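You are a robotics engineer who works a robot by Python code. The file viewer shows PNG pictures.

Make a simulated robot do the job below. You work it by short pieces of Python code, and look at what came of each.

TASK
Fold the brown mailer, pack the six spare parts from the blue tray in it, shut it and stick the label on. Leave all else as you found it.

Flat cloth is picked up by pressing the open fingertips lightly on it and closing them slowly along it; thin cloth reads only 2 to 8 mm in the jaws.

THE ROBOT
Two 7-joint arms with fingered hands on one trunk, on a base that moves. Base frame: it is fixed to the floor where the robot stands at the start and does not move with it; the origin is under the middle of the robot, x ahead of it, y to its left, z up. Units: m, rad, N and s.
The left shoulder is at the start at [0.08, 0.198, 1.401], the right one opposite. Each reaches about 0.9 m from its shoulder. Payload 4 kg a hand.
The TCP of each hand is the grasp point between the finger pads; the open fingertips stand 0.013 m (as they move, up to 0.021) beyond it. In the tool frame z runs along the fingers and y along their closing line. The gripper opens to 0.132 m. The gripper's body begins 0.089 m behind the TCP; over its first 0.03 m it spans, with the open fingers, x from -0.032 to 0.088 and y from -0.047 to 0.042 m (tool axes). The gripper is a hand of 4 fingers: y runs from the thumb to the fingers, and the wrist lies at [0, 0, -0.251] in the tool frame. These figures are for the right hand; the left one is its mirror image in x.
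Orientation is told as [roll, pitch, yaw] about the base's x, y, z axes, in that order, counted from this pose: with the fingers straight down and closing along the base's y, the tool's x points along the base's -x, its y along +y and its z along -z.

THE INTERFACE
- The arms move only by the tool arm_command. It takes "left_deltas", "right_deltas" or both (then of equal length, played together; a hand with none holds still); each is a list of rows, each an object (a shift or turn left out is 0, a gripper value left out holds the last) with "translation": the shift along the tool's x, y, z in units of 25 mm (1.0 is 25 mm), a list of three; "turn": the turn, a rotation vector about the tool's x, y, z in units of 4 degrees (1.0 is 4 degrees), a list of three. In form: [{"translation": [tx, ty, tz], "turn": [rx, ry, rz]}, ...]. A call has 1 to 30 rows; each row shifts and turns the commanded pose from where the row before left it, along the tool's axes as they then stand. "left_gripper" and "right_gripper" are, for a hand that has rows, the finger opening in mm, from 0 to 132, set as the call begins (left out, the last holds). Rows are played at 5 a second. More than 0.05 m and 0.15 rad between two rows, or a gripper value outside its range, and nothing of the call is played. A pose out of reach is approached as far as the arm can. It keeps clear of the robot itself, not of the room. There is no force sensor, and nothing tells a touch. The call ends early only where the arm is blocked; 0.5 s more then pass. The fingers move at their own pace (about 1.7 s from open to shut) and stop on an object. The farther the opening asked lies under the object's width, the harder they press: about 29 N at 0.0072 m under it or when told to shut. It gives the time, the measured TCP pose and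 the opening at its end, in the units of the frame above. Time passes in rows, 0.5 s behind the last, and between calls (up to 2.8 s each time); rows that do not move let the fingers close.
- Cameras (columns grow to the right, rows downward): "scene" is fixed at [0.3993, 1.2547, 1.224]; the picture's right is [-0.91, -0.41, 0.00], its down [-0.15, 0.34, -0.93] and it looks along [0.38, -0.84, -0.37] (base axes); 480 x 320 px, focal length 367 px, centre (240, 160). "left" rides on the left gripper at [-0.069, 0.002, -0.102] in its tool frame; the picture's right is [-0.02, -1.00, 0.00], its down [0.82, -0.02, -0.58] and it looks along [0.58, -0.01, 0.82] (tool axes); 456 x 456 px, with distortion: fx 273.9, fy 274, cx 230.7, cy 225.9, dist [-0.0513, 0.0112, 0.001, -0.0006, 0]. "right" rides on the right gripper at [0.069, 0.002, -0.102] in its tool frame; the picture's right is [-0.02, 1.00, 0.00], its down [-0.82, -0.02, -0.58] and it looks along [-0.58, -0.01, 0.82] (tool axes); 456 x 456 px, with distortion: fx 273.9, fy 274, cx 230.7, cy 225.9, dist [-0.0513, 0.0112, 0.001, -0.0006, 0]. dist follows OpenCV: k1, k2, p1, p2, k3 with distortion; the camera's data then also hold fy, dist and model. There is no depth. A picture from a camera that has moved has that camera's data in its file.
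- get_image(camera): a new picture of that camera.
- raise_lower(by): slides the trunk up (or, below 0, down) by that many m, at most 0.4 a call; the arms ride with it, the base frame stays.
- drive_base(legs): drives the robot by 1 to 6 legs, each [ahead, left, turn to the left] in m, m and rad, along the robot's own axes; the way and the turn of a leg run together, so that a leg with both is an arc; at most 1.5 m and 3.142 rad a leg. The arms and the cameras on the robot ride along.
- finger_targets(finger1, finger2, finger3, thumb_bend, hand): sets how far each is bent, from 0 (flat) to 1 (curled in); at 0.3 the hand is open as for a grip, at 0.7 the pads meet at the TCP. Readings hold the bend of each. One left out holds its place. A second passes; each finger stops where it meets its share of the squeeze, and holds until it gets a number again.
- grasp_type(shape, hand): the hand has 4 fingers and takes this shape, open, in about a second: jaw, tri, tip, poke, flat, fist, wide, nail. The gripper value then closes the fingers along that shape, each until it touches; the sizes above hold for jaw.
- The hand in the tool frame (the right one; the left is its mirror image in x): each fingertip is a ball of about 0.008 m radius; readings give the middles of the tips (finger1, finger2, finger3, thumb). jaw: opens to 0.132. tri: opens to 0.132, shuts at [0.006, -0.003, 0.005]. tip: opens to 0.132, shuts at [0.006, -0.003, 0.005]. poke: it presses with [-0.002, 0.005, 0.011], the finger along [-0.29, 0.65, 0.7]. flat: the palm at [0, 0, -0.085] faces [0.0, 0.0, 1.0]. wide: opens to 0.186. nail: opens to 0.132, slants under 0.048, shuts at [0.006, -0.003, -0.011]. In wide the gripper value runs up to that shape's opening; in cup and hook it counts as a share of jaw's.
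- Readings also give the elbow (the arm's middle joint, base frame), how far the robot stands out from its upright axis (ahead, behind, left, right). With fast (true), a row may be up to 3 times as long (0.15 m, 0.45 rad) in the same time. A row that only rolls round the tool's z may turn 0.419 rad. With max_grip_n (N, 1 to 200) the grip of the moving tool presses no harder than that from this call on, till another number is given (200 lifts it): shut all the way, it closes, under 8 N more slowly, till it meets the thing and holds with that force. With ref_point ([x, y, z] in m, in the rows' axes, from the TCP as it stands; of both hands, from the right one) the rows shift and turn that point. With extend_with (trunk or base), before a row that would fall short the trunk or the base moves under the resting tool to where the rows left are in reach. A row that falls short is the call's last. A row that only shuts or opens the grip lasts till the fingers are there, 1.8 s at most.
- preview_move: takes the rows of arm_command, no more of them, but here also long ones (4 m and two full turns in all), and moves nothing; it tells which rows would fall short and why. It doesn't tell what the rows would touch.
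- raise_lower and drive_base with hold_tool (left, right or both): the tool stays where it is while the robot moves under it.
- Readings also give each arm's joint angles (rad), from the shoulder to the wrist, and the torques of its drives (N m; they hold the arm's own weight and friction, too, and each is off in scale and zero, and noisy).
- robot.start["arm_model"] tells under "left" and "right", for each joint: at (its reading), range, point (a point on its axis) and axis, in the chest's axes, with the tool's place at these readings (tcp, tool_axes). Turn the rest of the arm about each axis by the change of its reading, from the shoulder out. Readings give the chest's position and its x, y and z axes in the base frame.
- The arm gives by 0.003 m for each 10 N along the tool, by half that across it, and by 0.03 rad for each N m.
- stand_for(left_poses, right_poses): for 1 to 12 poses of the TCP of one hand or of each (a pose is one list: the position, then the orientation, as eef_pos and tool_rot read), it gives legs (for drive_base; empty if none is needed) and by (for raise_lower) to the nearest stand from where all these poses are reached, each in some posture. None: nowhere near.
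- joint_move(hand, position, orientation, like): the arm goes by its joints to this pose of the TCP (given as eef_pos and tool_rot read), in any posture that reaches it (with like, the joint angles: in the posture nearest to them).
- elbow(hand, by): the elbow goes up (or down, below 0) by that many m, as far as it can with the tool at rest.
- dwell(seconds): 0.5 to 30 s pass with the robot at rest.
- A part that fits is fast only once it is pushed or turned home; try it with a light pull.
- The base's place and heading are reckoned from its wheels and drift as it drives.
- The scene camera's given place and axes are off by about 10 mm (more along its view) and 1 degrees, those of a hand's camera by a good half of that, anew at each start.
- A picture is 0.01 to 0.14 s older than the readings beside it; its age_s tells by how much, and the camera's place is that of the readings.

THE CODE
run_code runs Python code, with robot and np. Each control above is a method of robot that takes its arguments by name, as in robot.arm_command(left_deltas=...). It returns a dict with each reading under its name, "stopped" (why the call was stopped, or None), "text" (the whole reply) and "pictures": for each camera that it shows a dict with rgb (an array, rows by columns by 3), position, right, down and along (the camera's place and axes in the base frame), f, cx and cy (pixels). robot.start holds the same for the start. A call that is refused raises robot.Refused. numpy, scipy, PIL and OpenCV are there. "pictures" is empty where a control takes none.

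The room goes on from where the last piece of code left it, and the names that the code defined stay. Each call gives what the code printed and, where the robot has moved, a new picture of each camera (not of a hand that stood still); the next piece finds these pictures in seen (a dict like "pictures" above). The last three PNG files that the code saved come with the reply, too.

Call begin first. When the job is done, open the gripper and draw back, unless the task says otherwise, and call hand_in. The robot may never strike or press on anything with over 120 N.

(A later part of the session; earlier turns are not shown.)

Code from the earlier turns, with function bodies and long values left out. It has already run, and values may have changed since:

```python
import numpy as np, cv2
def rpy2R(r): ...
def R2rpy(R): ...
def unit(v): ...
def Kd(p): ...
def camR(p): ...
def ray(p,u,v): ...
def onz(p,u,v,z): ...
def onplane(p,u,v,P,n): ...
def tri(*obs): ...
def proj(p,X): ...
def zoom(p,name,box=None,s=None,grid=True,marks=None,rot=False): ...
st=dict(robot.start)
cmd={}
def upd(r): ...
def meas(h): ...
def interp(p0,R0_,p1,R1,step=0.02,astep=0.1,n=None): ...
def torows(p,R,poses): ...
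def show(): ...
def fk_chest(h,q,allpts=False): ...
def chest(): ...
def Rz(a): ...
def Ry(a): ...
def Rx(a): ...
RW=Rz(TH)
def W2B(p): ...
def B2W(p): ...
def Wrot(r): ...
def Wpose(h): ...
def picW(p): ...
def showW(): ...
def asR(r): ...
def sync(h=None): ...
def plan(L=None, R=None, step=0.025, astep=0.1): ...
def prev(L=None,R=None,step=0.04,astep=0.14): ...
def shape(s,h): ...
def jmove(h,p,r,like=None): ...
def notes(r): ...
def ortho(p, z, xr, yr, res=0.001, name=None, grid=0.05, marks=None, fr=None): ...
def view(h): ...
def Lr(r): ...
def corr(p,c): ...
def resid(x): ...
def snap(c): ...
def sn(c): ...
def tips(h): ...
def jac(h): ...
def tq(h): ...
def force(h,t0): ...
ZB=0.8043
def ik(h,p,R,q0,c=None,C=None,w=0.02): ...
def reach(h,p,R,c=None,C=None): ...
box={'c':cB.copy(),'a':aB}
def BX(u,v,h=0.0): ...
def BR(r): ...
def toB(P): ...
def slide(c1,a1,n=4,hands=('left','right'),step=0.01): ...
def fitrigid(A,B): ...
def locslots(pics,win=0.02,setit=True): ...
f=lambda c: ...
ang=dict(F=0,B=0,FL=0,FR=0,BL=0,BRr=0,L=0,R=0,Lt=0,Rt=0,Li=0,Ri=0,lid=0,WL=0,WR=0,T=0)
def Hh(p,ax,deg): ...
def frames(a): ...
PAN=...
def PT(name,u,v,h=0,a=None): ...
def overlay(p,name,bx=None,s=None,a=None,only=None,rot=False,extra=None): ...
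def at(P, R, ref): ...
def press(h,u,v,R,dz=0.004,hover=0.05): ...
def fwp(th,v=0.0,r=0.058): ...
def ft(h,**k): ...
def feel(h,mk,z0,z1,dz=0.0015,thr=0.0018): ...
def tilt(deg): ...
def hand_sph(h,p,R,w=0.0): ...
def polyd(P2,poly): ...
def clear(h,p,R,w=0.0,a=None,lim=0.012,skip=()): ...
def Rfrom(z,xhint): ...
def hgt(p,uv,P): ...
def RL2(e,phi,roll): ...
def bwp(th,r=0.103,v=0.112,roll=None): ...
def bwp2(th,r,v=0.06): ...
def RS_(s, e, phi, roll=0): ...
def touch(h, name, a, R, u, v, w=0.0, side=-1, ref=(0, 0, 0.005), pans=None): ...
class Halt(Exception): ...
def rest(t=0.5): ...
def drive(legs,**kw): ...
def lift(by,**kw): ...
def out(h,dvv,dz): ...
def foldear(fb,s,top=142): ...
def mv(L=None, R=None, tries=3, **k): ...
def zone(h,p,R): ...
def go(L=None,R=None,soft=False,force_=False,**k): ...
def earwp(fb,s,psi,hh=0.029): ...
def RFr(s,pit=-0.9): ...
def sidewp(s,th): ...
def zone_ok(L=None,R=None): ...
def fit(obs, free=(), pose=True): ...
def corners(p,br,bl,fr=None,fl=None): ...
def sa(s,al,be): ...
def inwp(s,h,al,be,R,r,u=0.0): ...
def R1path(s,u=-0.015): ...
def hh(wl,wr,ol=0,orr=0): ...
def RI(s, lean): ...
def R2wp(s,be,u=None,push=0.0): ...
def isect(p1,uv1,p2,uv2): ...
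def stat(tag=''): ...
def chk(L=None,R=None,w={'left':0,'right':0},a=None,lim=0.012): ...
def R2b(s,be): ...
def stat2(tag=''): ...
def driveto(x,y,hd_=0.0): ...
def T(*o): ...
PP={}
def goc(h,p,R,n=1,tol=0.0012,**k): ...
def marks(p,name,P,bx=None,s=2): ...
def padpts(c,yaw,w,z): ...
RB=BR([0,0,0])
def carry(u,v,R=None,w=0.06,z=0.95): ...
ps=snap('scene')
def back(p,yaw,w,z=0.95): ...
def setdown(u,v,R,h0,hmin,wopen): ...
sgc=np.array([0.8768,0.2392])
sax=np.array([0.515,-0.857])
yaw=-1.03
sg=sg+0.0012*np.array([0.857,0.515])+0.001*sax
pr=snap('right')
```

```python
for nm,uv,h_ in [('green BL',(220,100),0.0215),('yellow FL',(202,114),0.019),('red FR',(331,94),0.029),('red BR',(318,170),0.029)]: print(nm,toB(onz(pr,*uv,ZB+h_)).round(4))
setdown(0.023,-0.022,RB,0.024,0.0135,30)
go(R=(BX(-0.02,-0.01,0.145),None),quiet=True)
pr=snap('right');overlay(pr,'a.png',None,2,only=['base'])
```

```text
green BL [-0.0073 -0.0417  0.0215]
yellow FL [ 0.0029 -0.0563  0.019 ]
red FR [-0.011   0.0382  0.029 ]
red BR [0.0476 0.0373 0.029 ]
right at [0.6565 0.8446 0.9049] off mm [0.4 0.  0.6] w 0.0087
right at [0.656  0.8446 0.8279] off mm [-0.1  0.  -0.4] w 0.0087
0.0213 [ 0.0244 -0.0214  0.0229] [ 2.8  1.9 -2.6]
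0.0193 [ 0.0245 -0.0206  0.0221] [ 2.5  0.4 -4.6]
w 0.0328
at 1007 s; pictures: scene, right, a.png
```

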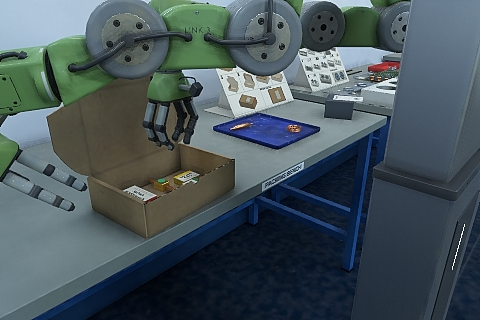

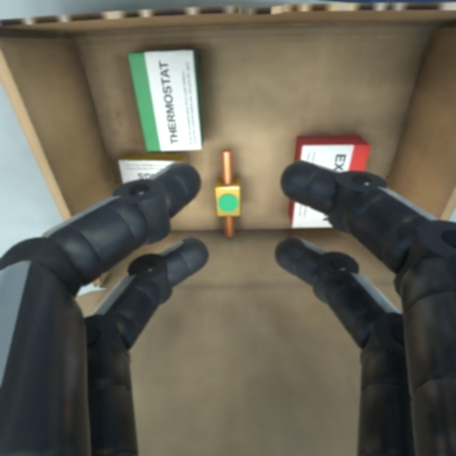

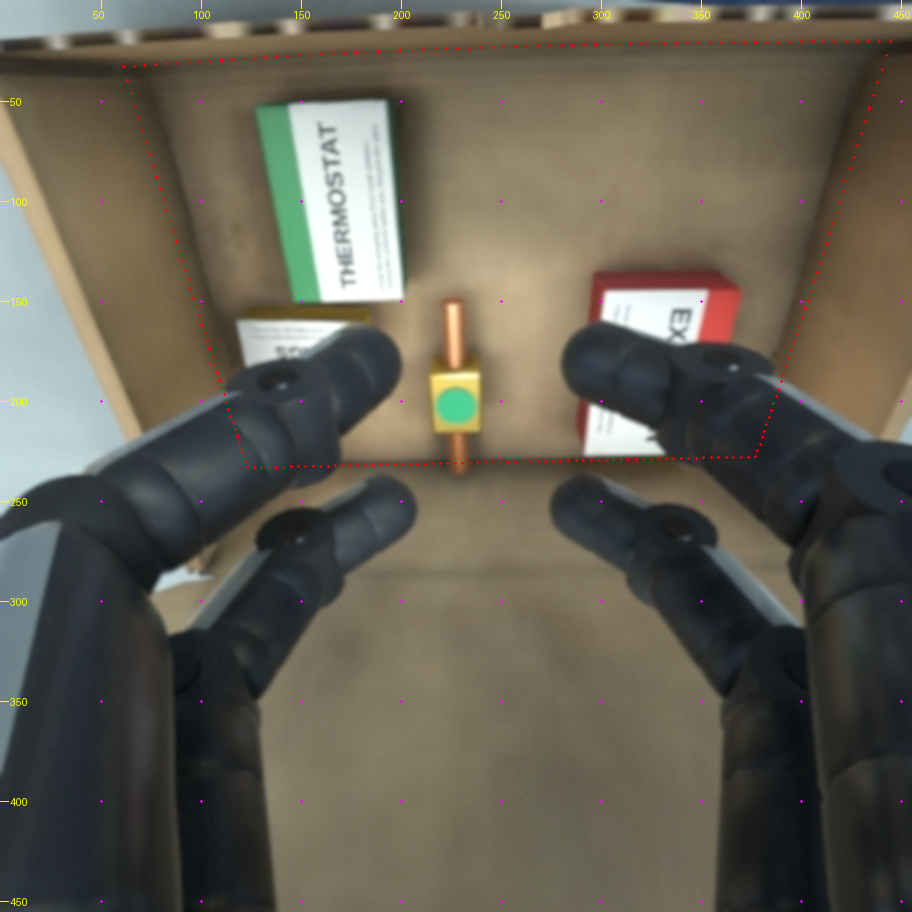

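```python
dr=np.array([0.857,0.3553]);yaw=-1.681
back(dr,yaw,40)
print(prev(R=((*dr,0.818),None)))
goc('right',(*dr,0.86),[0,0,yaw]);rest()
pr=snap('right');marks(pr,'a.png',padpts(dr,yaw,0.040,0.816)+[np.r_[PP[k][0][:2],0.817] for k in('dr1','dr2')]);showW()
```

```text
n 52 {'hh': (199, 'tip', 'fing1', 0)}
every row is in reach
right [0.8599 0.3544 0.8926] [-0.002  0.002 -1.681] err mm [ 2.9 -0.9  2.6] rad [0.002 0.002 0.   ] w 0.0409
every row is in reach
True
right at [0.8579 0.355  0.8597] off mm [ 0.9 -0.3 -0.3] w 0.0409
left [0.615  1.1177 0.9394] [-0.    -0.784 -1.471] w 0.1316 q [0.988, 0.178, 1.274, 0.021, 1.847, -2.883, 0.538]
right [0.858  0.355  0.8597] [ 1.00e-03  1.00e-03 -1.68e+00] w 0.0409 q [0.234, 0.476, 0.81, 0.209, 0.565, -1.803, 0.44]
base [0.238 0.675] 0.006 chest z 1.3335 t 1015.0
at 1015 s; pictures: scene, right, a.png
```

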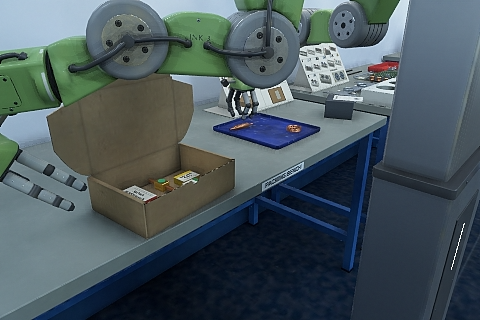

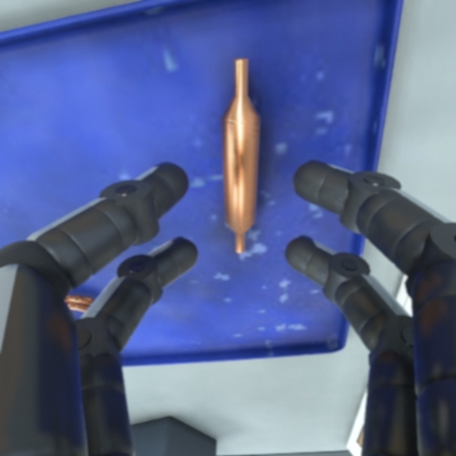

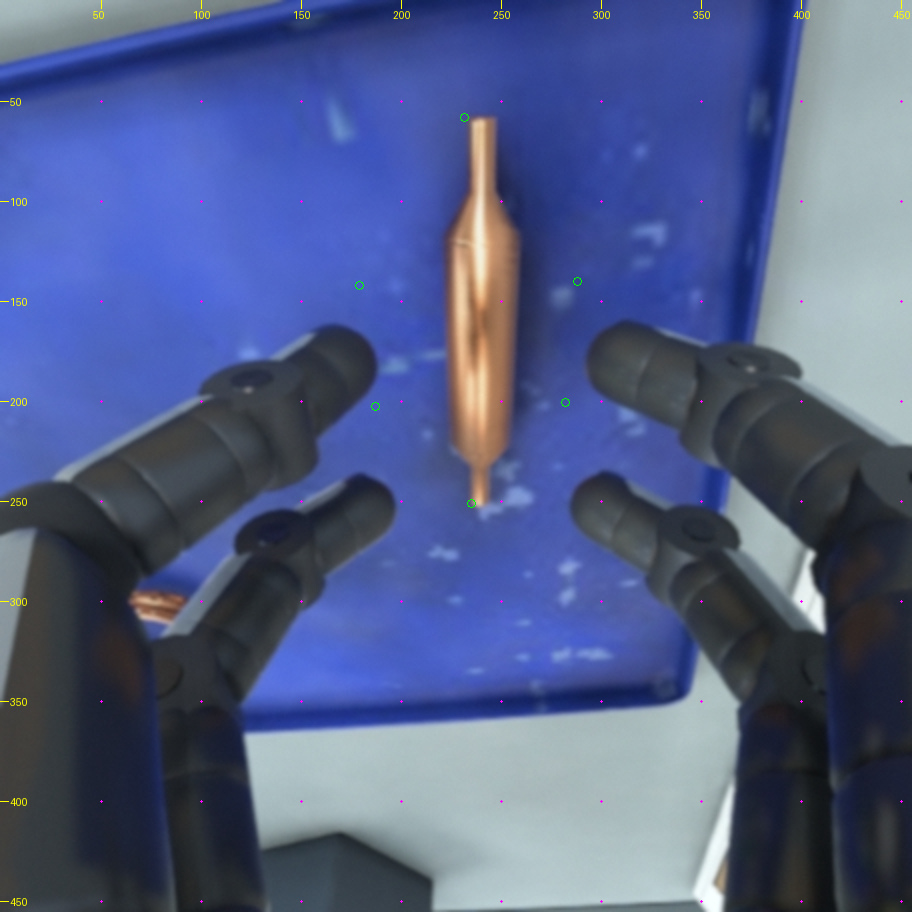

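```python
dr=np.array([0.8597,0.355]);yaw=-1.69
def feelfloor(xy,yaw,z0=0.826,zmin=0.815):
    goc('right',(*xy,0.842),[0,0,yaw],step=0.01);goc('right',(*xy,z0),[0,0,yaw],step=0.008);t0=tq('right');e0=Wpose('right')[0][2]-cmd['right'][0][2]
    while cmd['right'][0][2]>zmin-e0:
        go(R=(cmd['right'][0]-[0,0,0.0015],None),quiet=True);m=Wpose('right')[0];f=force('right',t0);print(round(cmd['right'][0][2],4),m.round(4),f.round(1),tips('right')[:,2].round(4))
        if m[2]-cmd['right'][0][2]>e0+0.0018 and f[2]<-3: break
    return m[2]
zc=feelfloor(dr,yaw)
```

```text
right at [0.8603 0.3539 0.8414] off mm [ 0.6 -1.1 -0.6] w 0.0409
right at [0.8584 0.3539 0.8288] off mm [-1.3 -1.1  2.8] w 0.0409
0.8251 [0.8592 0.3547 0.8243] [ 1.3 -0.  -1.2] [0.8191 0.8186 0.8195 0.8199]
0.8236 [0.859  0.3541 0.8233] [ 0.8 -0.2 -0.4] [0.8181 0.8176 0.8185 0.8189]
0.8221 [0.859  0.3554 0.8222] [ 0.8  0.  -0.5] [0.817  0.8165 0.8174 0.8178]
0.8206 [0.8592 0.3545 0.8203] [ 0.9  0.  -0.6] [0.8151 0.8146 0.8155 0.8159]
0.8191 [0.8596 0.3553 0.8198] [ 0.5  0.2 -0.6] [0.8146 0.8141 0.815  0.8154]
0.8176 [0.8592 0.3555 0.8177] [ 0.8 -0.2 -2.1] [0.8125 0.812  0.813  0.8133]
0.8161 [0.8596 0.3555 0.8173] [ 1.9  0.  -5.5] [0.8121 0.8117 0.8126 0.8128]
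0.8146 [0.861  0.3549 0.8188] [ 2.4 -2.  -8.1] [0.8136 0.8132 0.8141 0.8143]
at 1021 s; pictures: scene, right
```

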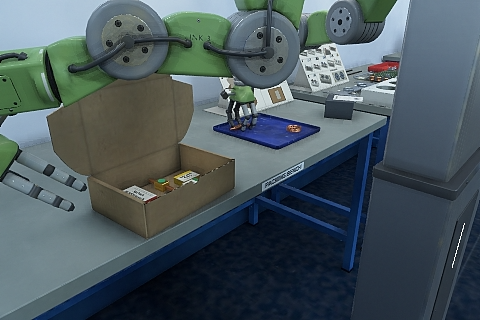

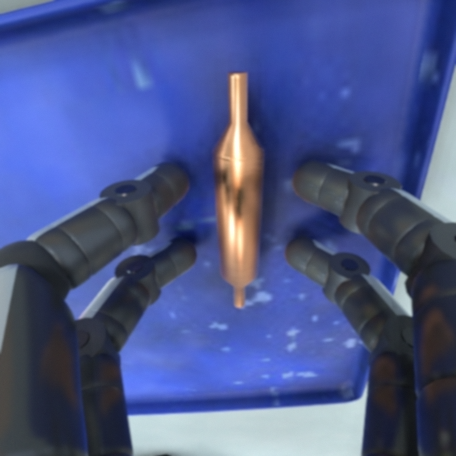

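```python
go(R=(cmd['right'][0]*[1,1,0]+[0,0,0.8184],None));
go(R=(None,None),rg=0,max_grip_n=10,quiet=True);rest(0.7);print('w',st['right_grip_width'],np.round(st['right_fingertips'],3).tolist())
p0=snap('right');zoom(p0,'b.png',(110,50,370,330),3)
go(R=(cmd['right'][0]+[0,0,0.03],None),step=0.008);rest(1.0)
pr=snap('right');zoom(pr,'a.png',(110,50,370,330),3);print('w',st['right_grip_width'])
```

```text
right [0.8588 0.3541 0.8193] [ 1.000e-03 -1.000e-03 -1.691e+00] err mm [ 1.1 -1.8  0.9] rad [-0.001 -0.001 -0.001] w 0.0404
w 0.0181 [[0.018, 0.015, 0.004], [-0.018, 0.016, 0.004], [-0.018, -0.015, 0.004], [0.019, -0.014, 0.004]]
right [0.859  0.3547 0.8487] [ 0.005  0.003 -1.689] err mm [ 1.3 -1.2  0.3] rad [ 0.002 -0.005  0.001] w 0.0181
w 0.0181
at 1027 s; pictures: scene, right, b.png, a.png
```

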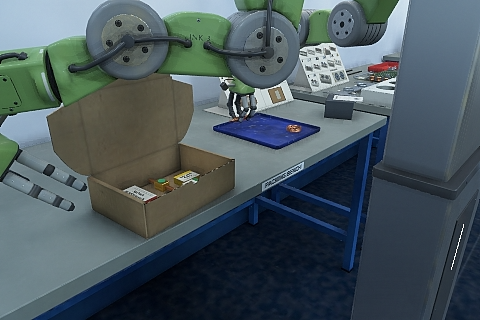

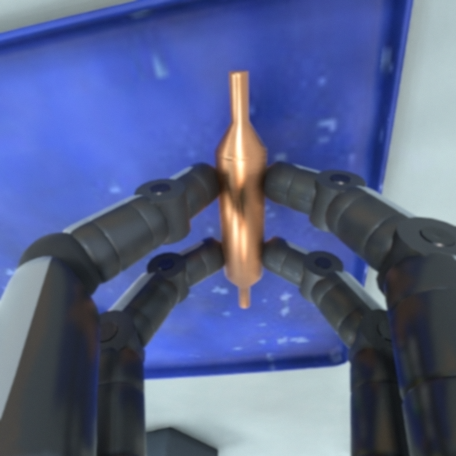

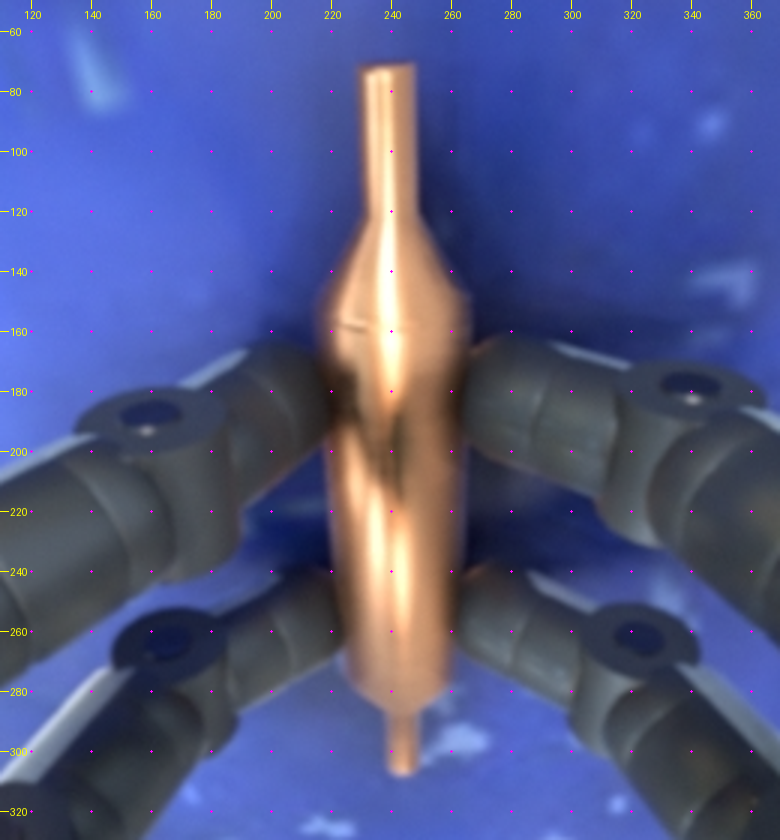

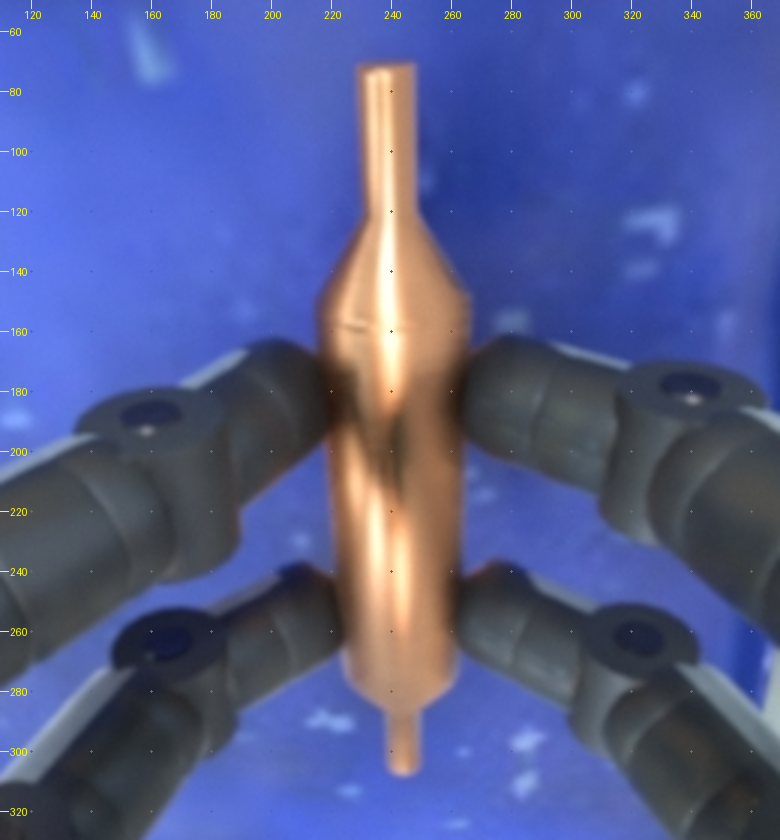

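```python
Rd=BR([0,0,np.radians(20)])
carry(-0.027,0.001,R=Rd,w=0.06)
pr=snap('right');zoom(pr,'b.png',None,1);print(st['right_grip_width'])
assert st['right_grip_width']>0.012
setdown(-0.027,0.001,Rd,0.021,0.011,25)
go(R=(BX(-0.02,0.0,0.145),RB),rg=70,quiet=True);rest(1.0)
pr=snap('right');overlay(pr,'a.png',None,2,only=['base'])
```

```text
n 60 {'hh': (177, 'tip', 'fing1', 59)}
every row is in reach
right [0.6068 0.8613 0.9497] [ 0.    -0.003  0.441] err mm [ 2.6 -1.4 -0.3] rad [ 0.001 -0.003 -0.004] w 0.0176
0.0176
right at [0.6054 0.864  0.9048] off mm [1.2 1.3 0.5] w 0.0176
right at [0.6047 0.8612 0.8261] off mm [ 0.6 -1.5  0.8] w 0.0167
0.0197 [-0.0261  0.0006  0.0192] [-1.3 -1.   1.3]
0.0177 [-0.0246  0.0005  0.0186] [-0.7 -0.8  1.4]
0.0157 [-0.0258 -0.0004  0.0165] [-0.7 -1.   0.9]
0.0137 [-0.0265 -0.0002  0.0149] [-0.4 -1.   0.4]
0.0117 [-0.0269  0.0006  0.0131] [-0.4  0.1  0. ]
0.0097 [-0.0248  0.0004  0.0136] [ 1.9  0.1 -4.8]
w 0.0255
at 1049 s; pictures: scene, right, b.png, a.png
```

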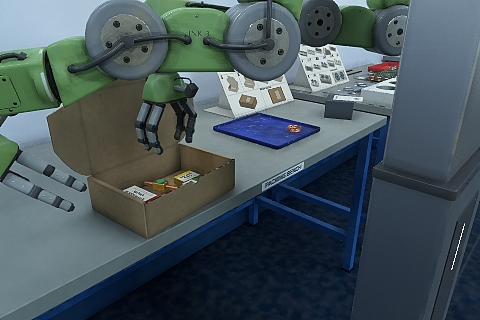

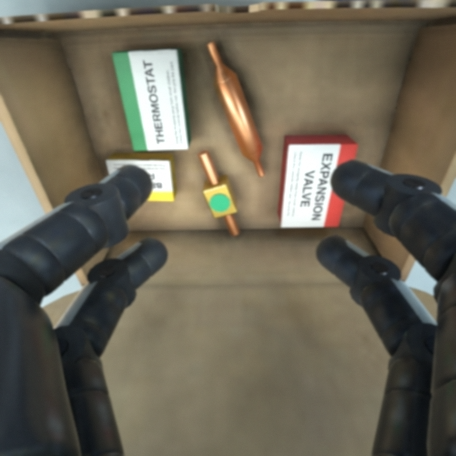

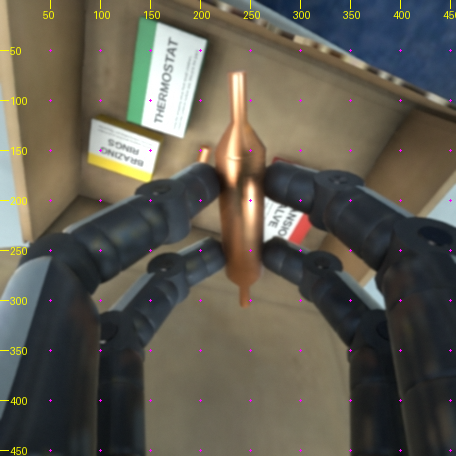

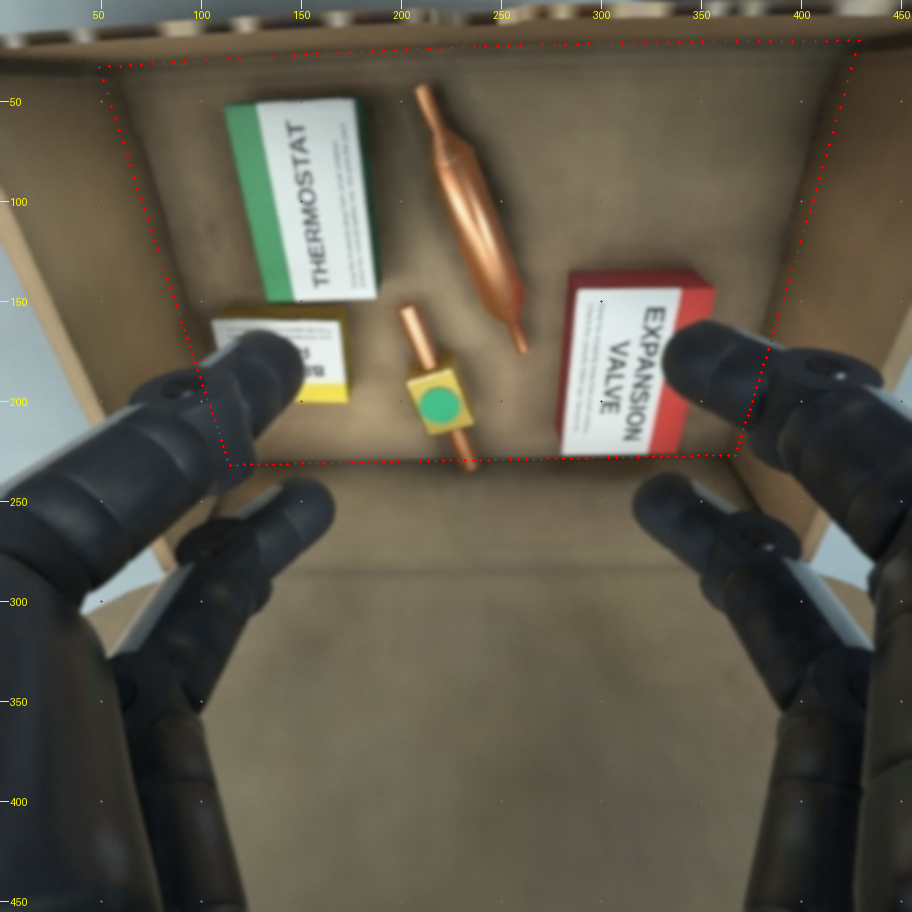

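```python
co=np.array([0.710,0.2365]);yaw=0.0
back(co,yaw,62)
goc('right',(*co,0.855),[0,0,yaw]);rest()
pr=snap('right');th=np.linspace(0,2*np.pi,17)[:-1]
marks(pr,'a.png',padpts(co,yaw,0.062,0.815)+[np.r_[co+0.026*np.array([np.cos(t),np.sin(t)]),0.817] for t in th],bx=(110,70,370,300),s=3)
```

```text
n 47 {'hh': (190, 'tip', 'fing1', 0)}
every row is in reach
right [0.7105 0.2364 0.8881] [ 0.006 -0.003 -0.004] err mm [ 0.5 -0.1 -1.9] rad [ 0.006 -0.003 -0.004] w 0.0615
right at [0.7101 0.2361 0.8553] off mm [ 0.1 -0.4  0.3] w 0.0615
at 1056 s; pictures: scene, right, a.png
```

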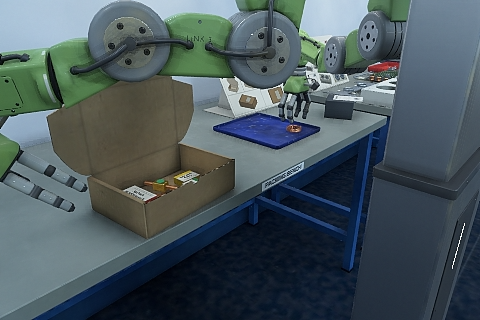

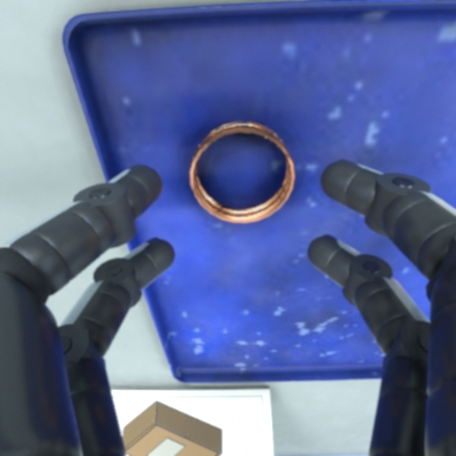

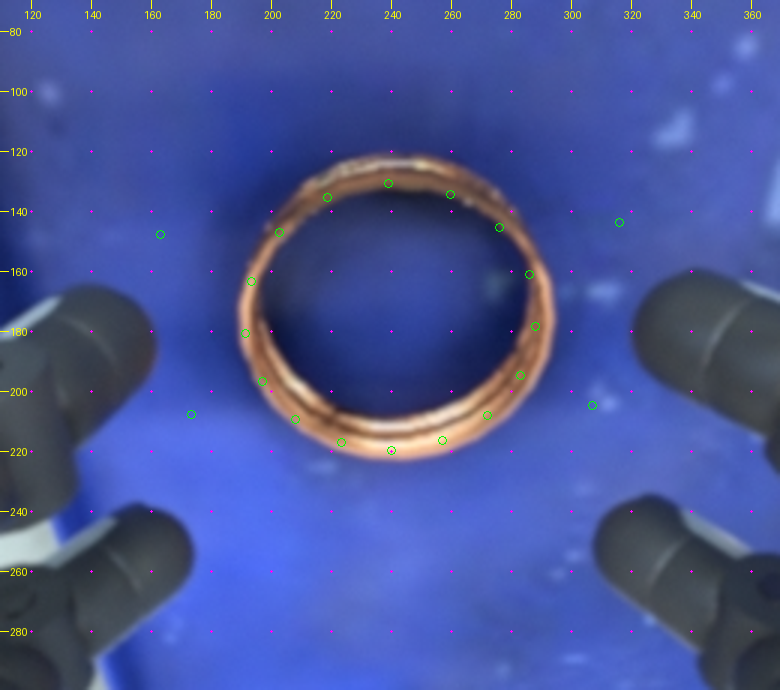

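```python
co=np.array([0.7098,0.2375])
zc=feelfloor(co,yaw,z0=0.824)
go(R=(cmd['right'][0]+[0,0,0.0035],None));
go(R=(None,None),rg=0,max_grip_n=8,quiet=True);rest(1.0);print('w',st['right_grip_width'],np.round(st['right_fingertips'],3).tolist())
p0=snap('right');zoom(p0,'b.png',(110,70,370,330),3)
go(R=(cmd['right'][0]+[0,0,0.03],None),step=0.008);rest(1.0)
pr=snap('right');zoom(pr,'a.png',(110,70,370,330),3);print('w',st['right_grip_width'])
```

```text
right at [0.71   0.2376 0.8427] off mm [0.2 0.1 0.7] w 0.0615
right at [0.7098 0.2376 0.8238] off mm [-0.   0.1 -0.2] w 0.0615
0.8237 [0.7093 0.2368 0.8228] [ 1.9 -1.  -1.2] [0.8182 0.8175 0.8174 0.817 ]
0.8222 [0.7081 0.2369 0.822 ] [ 2.3 -1.4 -2.3] [0.8174 0.8167 0.8166 0.8162]
0.8207 [0.7086 0.2376 0.8192] [ 2.  -1.6 -2. ] [0.8147 0.814  0.8137 0.8133]
0.8192 [0.7095 0.2363 0.8188] [ 1.6 -1.3 -2.8] [0.8143 0.8136 0.8133 0.8129]
0.8177 [0.7097 0.2361 0.8188] [ 3.4 -2.6 -6.3] [0.8143 0.8136 0.8133 0.8129]
right [0.7092 0.2368 0.8208] [ 0.004 -0.004 -0.005] err mm [ 0.2 -0.8 -0.4] rad [ 0.004 -0.004 -0.005] w 0.0619
w 0.0388 [[0.017, 0.027, 0.004], [-0.018, 0.026, 0.005], [-0.018, -0.028, 0.005], [0.018, -0.027, 0.005]]
right [0.7103 0.2364 0.8507] [ 0.004 -0.004 -0.005] err mm [ 1.3 -1.2 -0.5] rad [ 0.004 -0.004 -0.005] w 0.0388
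w 0.0388
at 1066 s; pictures: scene, right, b.png, a.png
```

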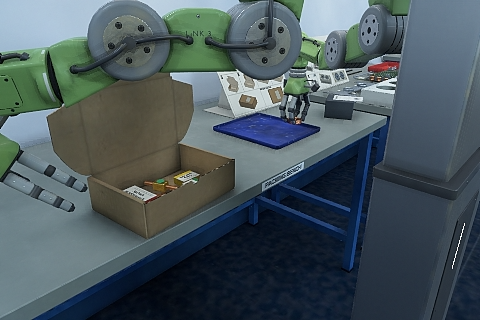

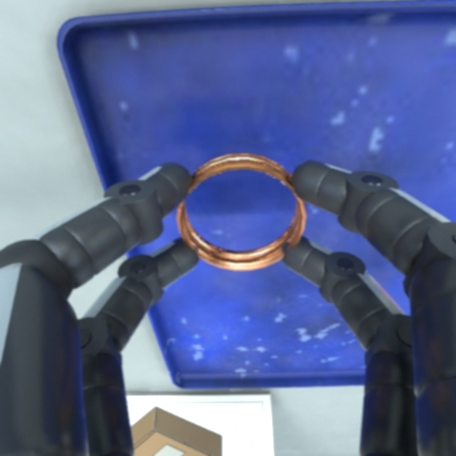

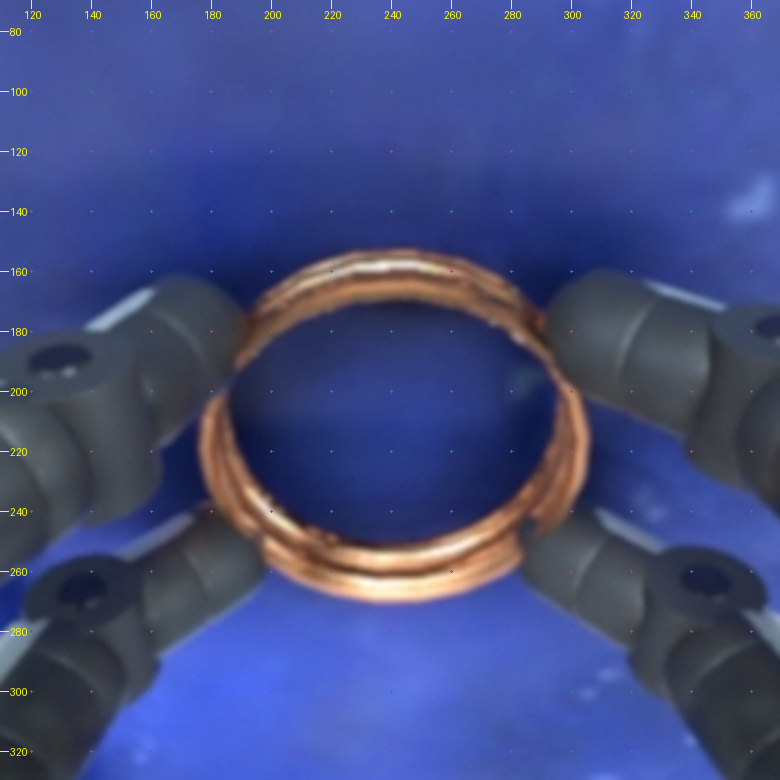

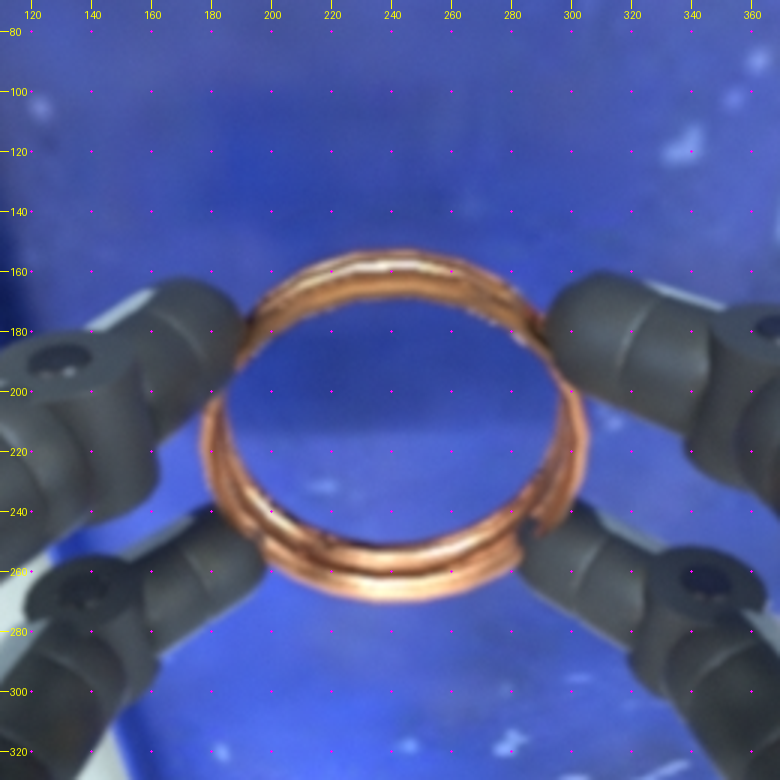

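```python
carry(-0.046,0.063,w=0.08)
pr=snap('right');zoom(pr,'b.png',None,1);print(st['right_grip_width'])
assert st['right_grip_width']>0.03
setdown(-0.046,0.063,RB,0.022,0.012,50)
go(R=(BX(-0.03,0.0,0.16),RB),rg=132,quiet=True,max_grip_n=200);rest(1.0)
PK=snap('right');overlay(PK,'a.png',None,2,only=['base'])
ps=snap('scene');zoom(ps,'c.png',(20,20,380,260),2.5)
```

```text
n 56 {'hh': (107, 'tip', 'fing1', 55)}
every row is in reach
right [0.5827 0.9238 0.9517] [-0.001 -0.006  0.091] err mm [3.4 1.2 1.7] rad [-0.    -0.006 -0.005] w 0.0395
0.0395
right at [0.5784 0.9218 0.904 ] off mm [-0.9 -0.8 -0.3] w 0.0393
right at [0.5802 0.9198 0.8255] off mm [ 0.9 -2.8 -0.8] w 0.0397
0.0186 [-0.0445  0.0623  0.0198] [-0.1 -0.1 -0.4]
0.0166 [-0.0457  0.0632  0.0193] [-1.8 -0.8  1.3]
0.0146 [-0.0461  0.0633  0.0167] [-1.7 -0.5  1.6]
0.0126 [-0.0454  0.0636  0.016 ] [ 0.5  1.8 -4. ]
w 0.0506
Traceback (most recent call last):
  File "code151", line 7, in <module>
    ps=snap('scene');zoom(ps,'c.png',(20,20,380,260),2.5)
                     ~~~~^^^^^^^^^^^^^^^^^^^^^^^^^^^^^^^^
TypeError: 'float' object cannot be interpreted as an integer
at 1087 s; pictures: scene, right, b.png, a.png
```

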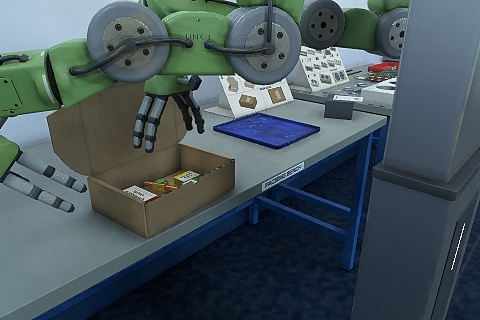

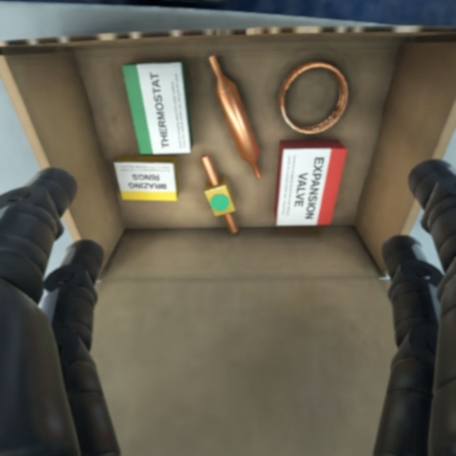

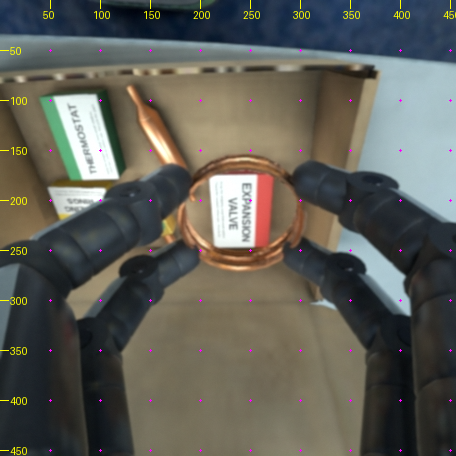

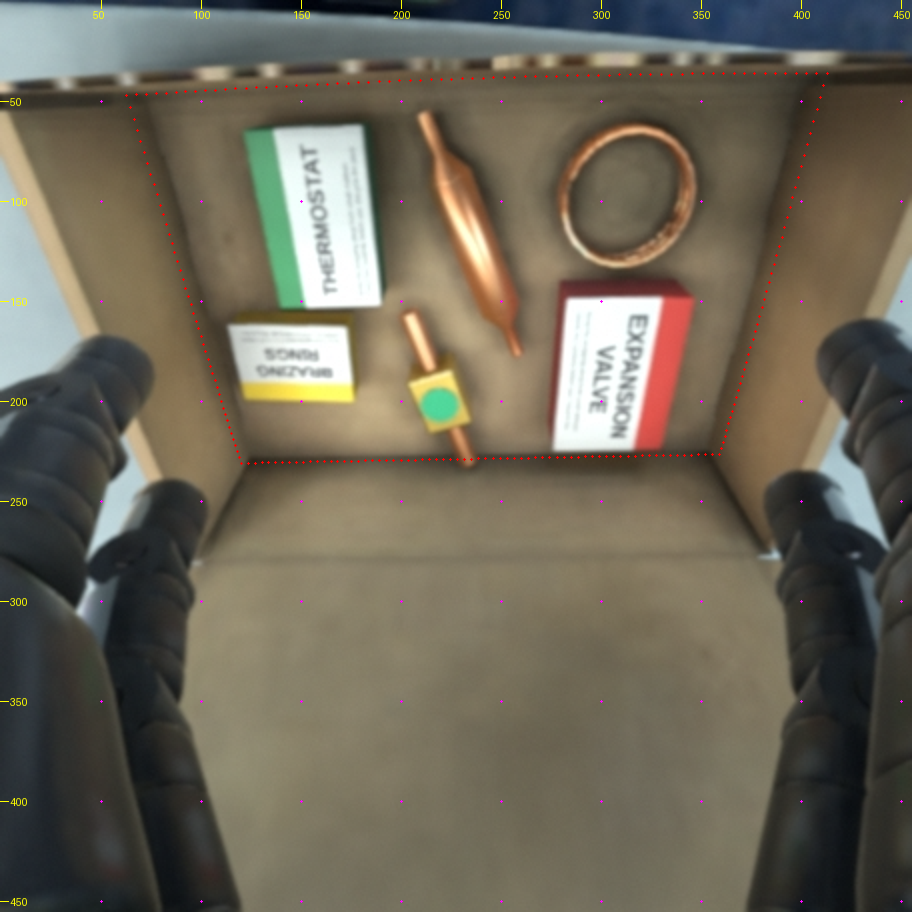

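```python
for k in('lid','WL','T'): print(k,PAN[k])
go(R=(BX(-0.02,-0.15,0.17),RB),quiet=True)
driveto(0.166,0.86,0.05);showW()
pr=snap('right');zoom(pr,'a.png',None,2)
ps=snap('scene');overlay(ps,'c.png',(20,20,300,260),3)
```

```text
lid [(0.171, -0.128), (0.351, -0.128), (0.351, 0.128), (0.171, 0.128)]
WL [(0.174, 0.128), (0.178, 0.145), (0.19, 0.161), (0.215, 0.18), (0.249, 0.198), (0.32, 0.198), (0.344, 0.128)]
T [(0.351, -0.123), (0.41, -0.123), (0.423, -0.108), (0.423, 0.108), (0.41, 0.123), (0.351, 0.123)]
left [0.5229 1.3157 0.9366] [ 0.008 -0.78  -1.432] w 0.1316 q [0.983, 0.168, 1.262, 0.051, 1.84, -2.871, 0.532]
right [0.549  0.9112 0.9739] [ 0.002 -0.006  0.136] w 0.1307 q [-0.649, -0.538, 1.682, 0.784, 0.97, -2.484, -0.042]
base [0.163 0.855] 0.042 chest z 1.3339 t 1091.8
at 1092 s; pictures: scene, right, left, a.png, c.png
```

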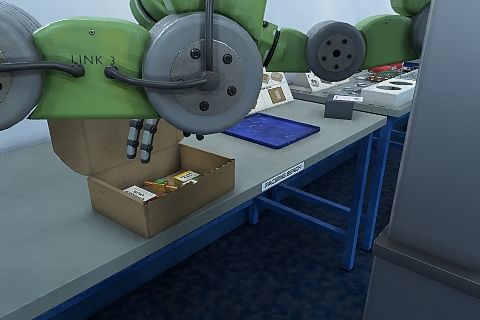

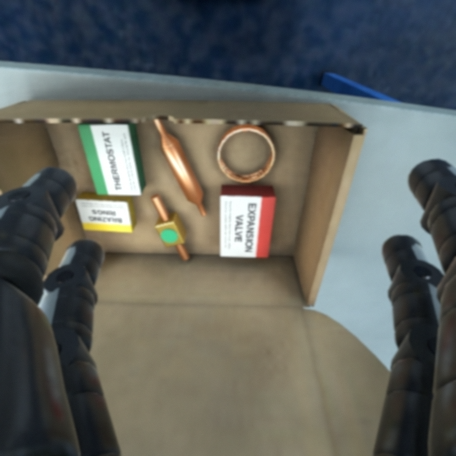

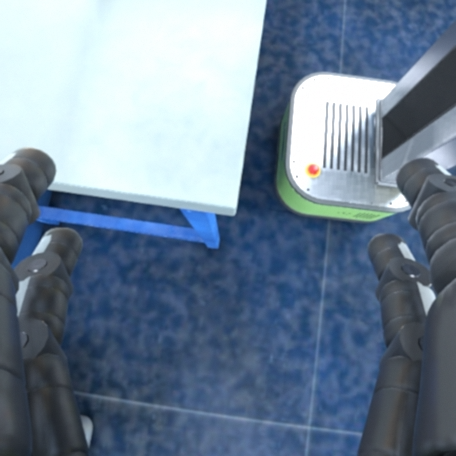

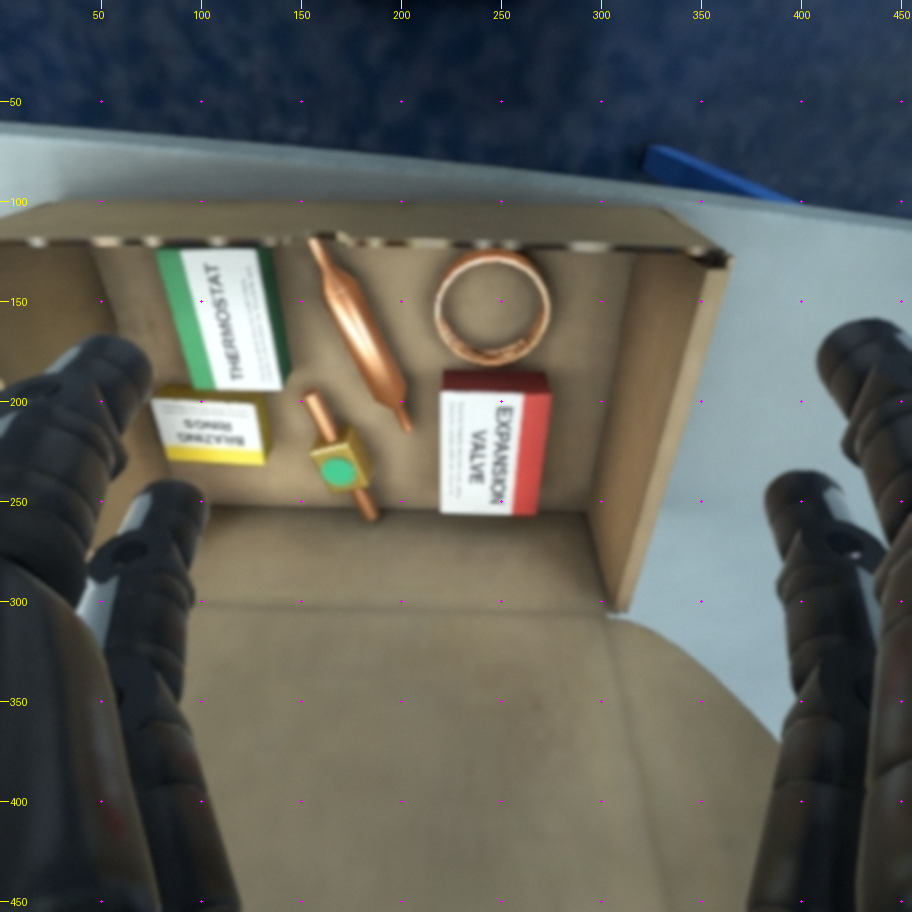

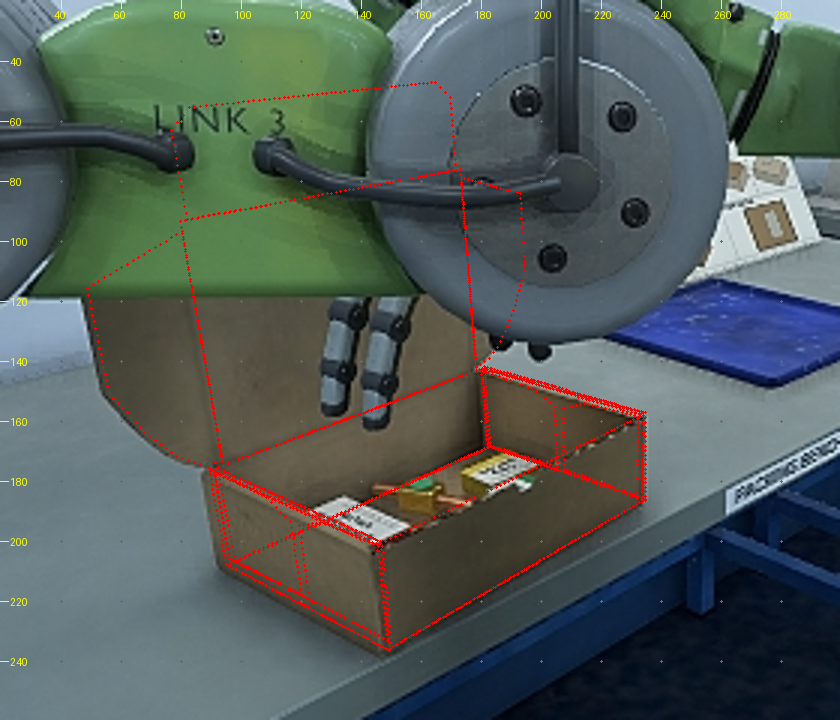

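```python
fit([(pr,(292,256),'base',(0.0925,0.1315)),(pr,(328,105),'base',(-0.094,0.139)),(pr,(24,100),'base',(-0.094,-0.139)),(pr,(303,306),'B',(0.171,0.128))])
dv=Rz(box['a'])[:,1];du=Rz(box['a'])[:,0];RB=BR([0,0,0])
def wingpinch(s,th,gam=10,lam=None,r=0.040,sl=0.143):
    n='WL' if s>0 else 'WR';a={**ang,n:th}
    if lam is not None: a['lid']=lam
    M=frames(a)[n];er=Rz(box['a'])@M[:3,1]*s;es=Rz(box['a'])@M[:3,0];g=np.radians(gam)
    z=-np.cos(g)*es-np.sin(g)*er;cam=np.cos(g)*er-np.sin(g)*es
    R=Rfrom(z,-s*cam);P=PT(n,0.171+sl,s*(0.128+r),-0.0008,a)
    return at(P,R,(0,0,0.005))
for cz in (1.38,1.42):
  for gam in (0,15,30):
    s_=''
    for s,h in((1,'left'),(-1,'right')):
        for th in (0,50,95):
            w=wingpinch(s,th,gam);c=B2W(chest()[0]);c[2]=cz
            q,e,pts=reach(h,*w,c,RW.T@chest()[1]);s_+=' | %d e%d q6 %.2f q7 %.1f rho %.2f'%(th,e*1000,q[5],q[6],zone(h,*w)[0])
    print(cz,gam,s_)
for th in (0,50,95): print(th,clear('left',*wingpinch(1,th,15),0.0,a={'WL':th},lim=0.02),hh(wingpinch(1,th,15),wingpinch(-1,th,15)))
```

```text
box [0.6319 0.861 ] 0.0958 {} res [-0.4  0.6  0.1 -1.9  2.3  0.6 -2.3 -0.2]
1.38 0  | 0 e0 q6 -2.73 q7 -1.8 rho 0.48 | 50 e0 q6 -2.78 q7 -0.9 rho 0.45 | 95 e0 q6 -2.84 q7 0.0 rho 0.45 | 0 e0 q6 -2.71 q7 -2.0 rho 0.49 | 50 e0 q6 -2.68 q7 -1.1 rho 0.46 | 95 e0 q6 -2.54 q7 -0.4 rho 0.46
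1.38 15  | 0 e0 q6 -2.75 q7 -1.8 rho 0.47 | 50 e0 q6 -2.73 q7 -0.9 rho 0.39 | 95 e0 q6 -2.66 q7 -0.1 rho 0.39 | 0 e0 q6 -2.69 q7 -2.0 rho 0.50 | 50 e0 q6 -2.42 q7 -1.4 rho 0.41 | 95 e0 q6 -2.28 q7 -0.6 rho 0.39
1.38 30  | 0 e0 q6 -2.64 q7 -1.9 rho 0.48 | 50 e0 q6 -2.36 q7 -1.2 rho 0.34 | 95 e0 q6 -2.11 q7 -0.5 rho 0.33 | 0 e0 q6 -2.61 q7 -2.1 rho 0.51 | 50 e0 q6 -2.15 q7 -1.6 rho 0.37 | 95 e0 q6 -1.95 q7 -0.7 rho 0.33
1.42 0  | 0 e0 q6 2.31 q7 -0.7 rho 0.48 | 50 e0 q6 -2.76 q7 -0.9 rho 0.45 | 95 e0 q6 -2.78 q7 -0.0 rho 0.45 | 0 e0 q6 -2.63 q7 -2.1 rho 0.49 | 50 e0 q6 -2.54 q7 -1.2 rho 0.46 | 95 e0 q6 -2.42 q7 -0.5 rho 0.46
1.42 15  | 0 e0 q6 2.26 q7 -0.7 rho 0.47 | 50 e0 q6 -2.59 q7 -1.0 rho 0.39 | 95 e0 q6 -2.49 q7 -0.2 rho 0.39 | 0 e0 q6 -2.54 q7 -2.2 rho 0.50 | 50 e0 q6 -2.29 q7 -1.5 rho 0.41 | 95 e0 q6 -2.16 q7 -0.6 rho 0.39
1.42 30  | 0 e0 q6 -2.51 q7 -2.1 rho 0.48 | 50 e0 q6 -2.19 q7 -1.4 rho 0.34 | 95 e0 q6 -1.81 q7 -0.6 rho 0.33 | 0 e0 q6 -2.48 q7 -2.3 rho 0.51 | 50 e0 q6 -2.03 q7 -1.7 rho 0.37 | 95 e0 q6 -1.82 q7 -0.8 rho 0.33
0 {'lid': ('tip', 14), 'WL': ('tip', -4)} (285, 'tip', 'tip')
50 {'lid': ('tip', 14), 'WL': ('tip', -4)} (231, 'fing2', 'fing2')
95 {'lid': ('fing0', 13), 'T': ('fing1', 18), 'WL': ('tip', -4)} (137, 'wrist', 'wrist')
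at 1092 s; pictures: none, as the robot has not moved
```

```python
lift(0.085);showW()
def hover(w,d): return (w[0]-d*w[1][:,2],w[1])
hl=hover(wingpinch(1,0,15),0.055);hr=hover(wingpinch(-1,0,15),0.055)
pathL=[((0.62,1.24,1.04),BR([0,-0.5,-np.pi/2])),((0.66,1.14,1.06),BR([0,-0.25,-np.pi+0.2])),hl]
pathR=[(BX(-0.03,-0.05,0.24),BR([0,-0.1,0])),(BX(0.01,-0.17,0.26),BR([0,-0.2,0.7])),hr]
chk(L=pathL,R=pathR,w={'left':0.05,'right':0.05});print(prev(L=pathL,R=pathR),zone_ok(L=pathL,R=pathR))
```

```text
left [0.5224 1.3168 1.0217] [ 0.009 -0.78  -1.432] w 0.1316 q [0.983, 0.171, 1.257, 0.054, 1.843, -2.875, 0.536]
right [0.5499 0.912  1.0586] [ 0.002 -0.006  0.136] w 0.1307 q [-0.651, -0.538, 1.682, 0.785, 0.97, -2.485, -0.038]
base [0.163 0.855] 0.042 chest z 1.4203 t 1094.1
n 50 {'hh': (314, 'fing1', 'fing0', 41)}
every row is in reach
True True
at 1094 s; pictures: scene, right, left
```

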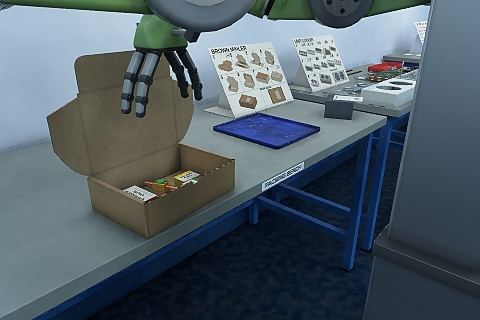

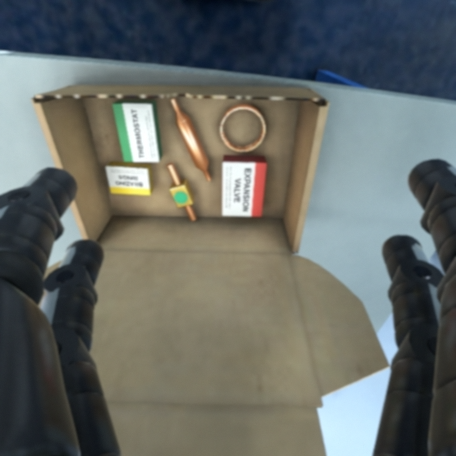

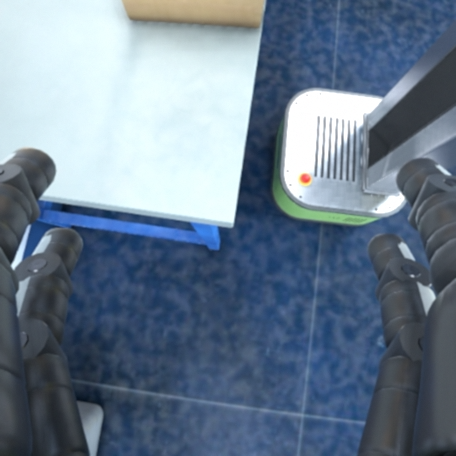

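```python
pr=sn('right');overlay(pr,'c.png',None,2,only=['lid','WL','T','B','base'])
go(L=(None,None),R=(None,None),lg=40,rg=40,quiet=True)
go(L=pathL,R=pathR,step=0.025,astep=0.1);rest()
pl=snap('left');overlay(pl,'b.png',None,2,only=['lid','WL','T'])
pr=snap('right');overlay(pr,'a.png',None,2,only=['lid','WR','T'])
showW()
```

```text
left [0.711  1.0509 1.0832] [0.022 0.26  1.668] err mm [ 0.2 -2.  -0.2] rad [ 0.001  0.004 -0.004] w 0.0394
right [0.7451 0.6862 1.0864] [ 0.02  -0.26   1.665] err mm [-0.9 -1.3  3. ] rad [-0.002  0.002  0.004] w 0.0384
left [0.71   1.0527 1.0861] [0.021 0.258 1.67 ] w 0.0394 q [0.075, 0.033, 1.215, 0.716, 1.344, -2.599, -1.993]
right [0.7459 0.6866 1.0885] [ 0.02  -0.26   1.663] w 0.0384 q [0.131, 0.183, 1.121, 0.627, 1.351, -2.615, -2.143]
base [0.163 0.855] 0.042 chest z 1.4319 t 1106.4
at 1106 s; pictures: scene, right, left, c.png, b.png, a.png
```

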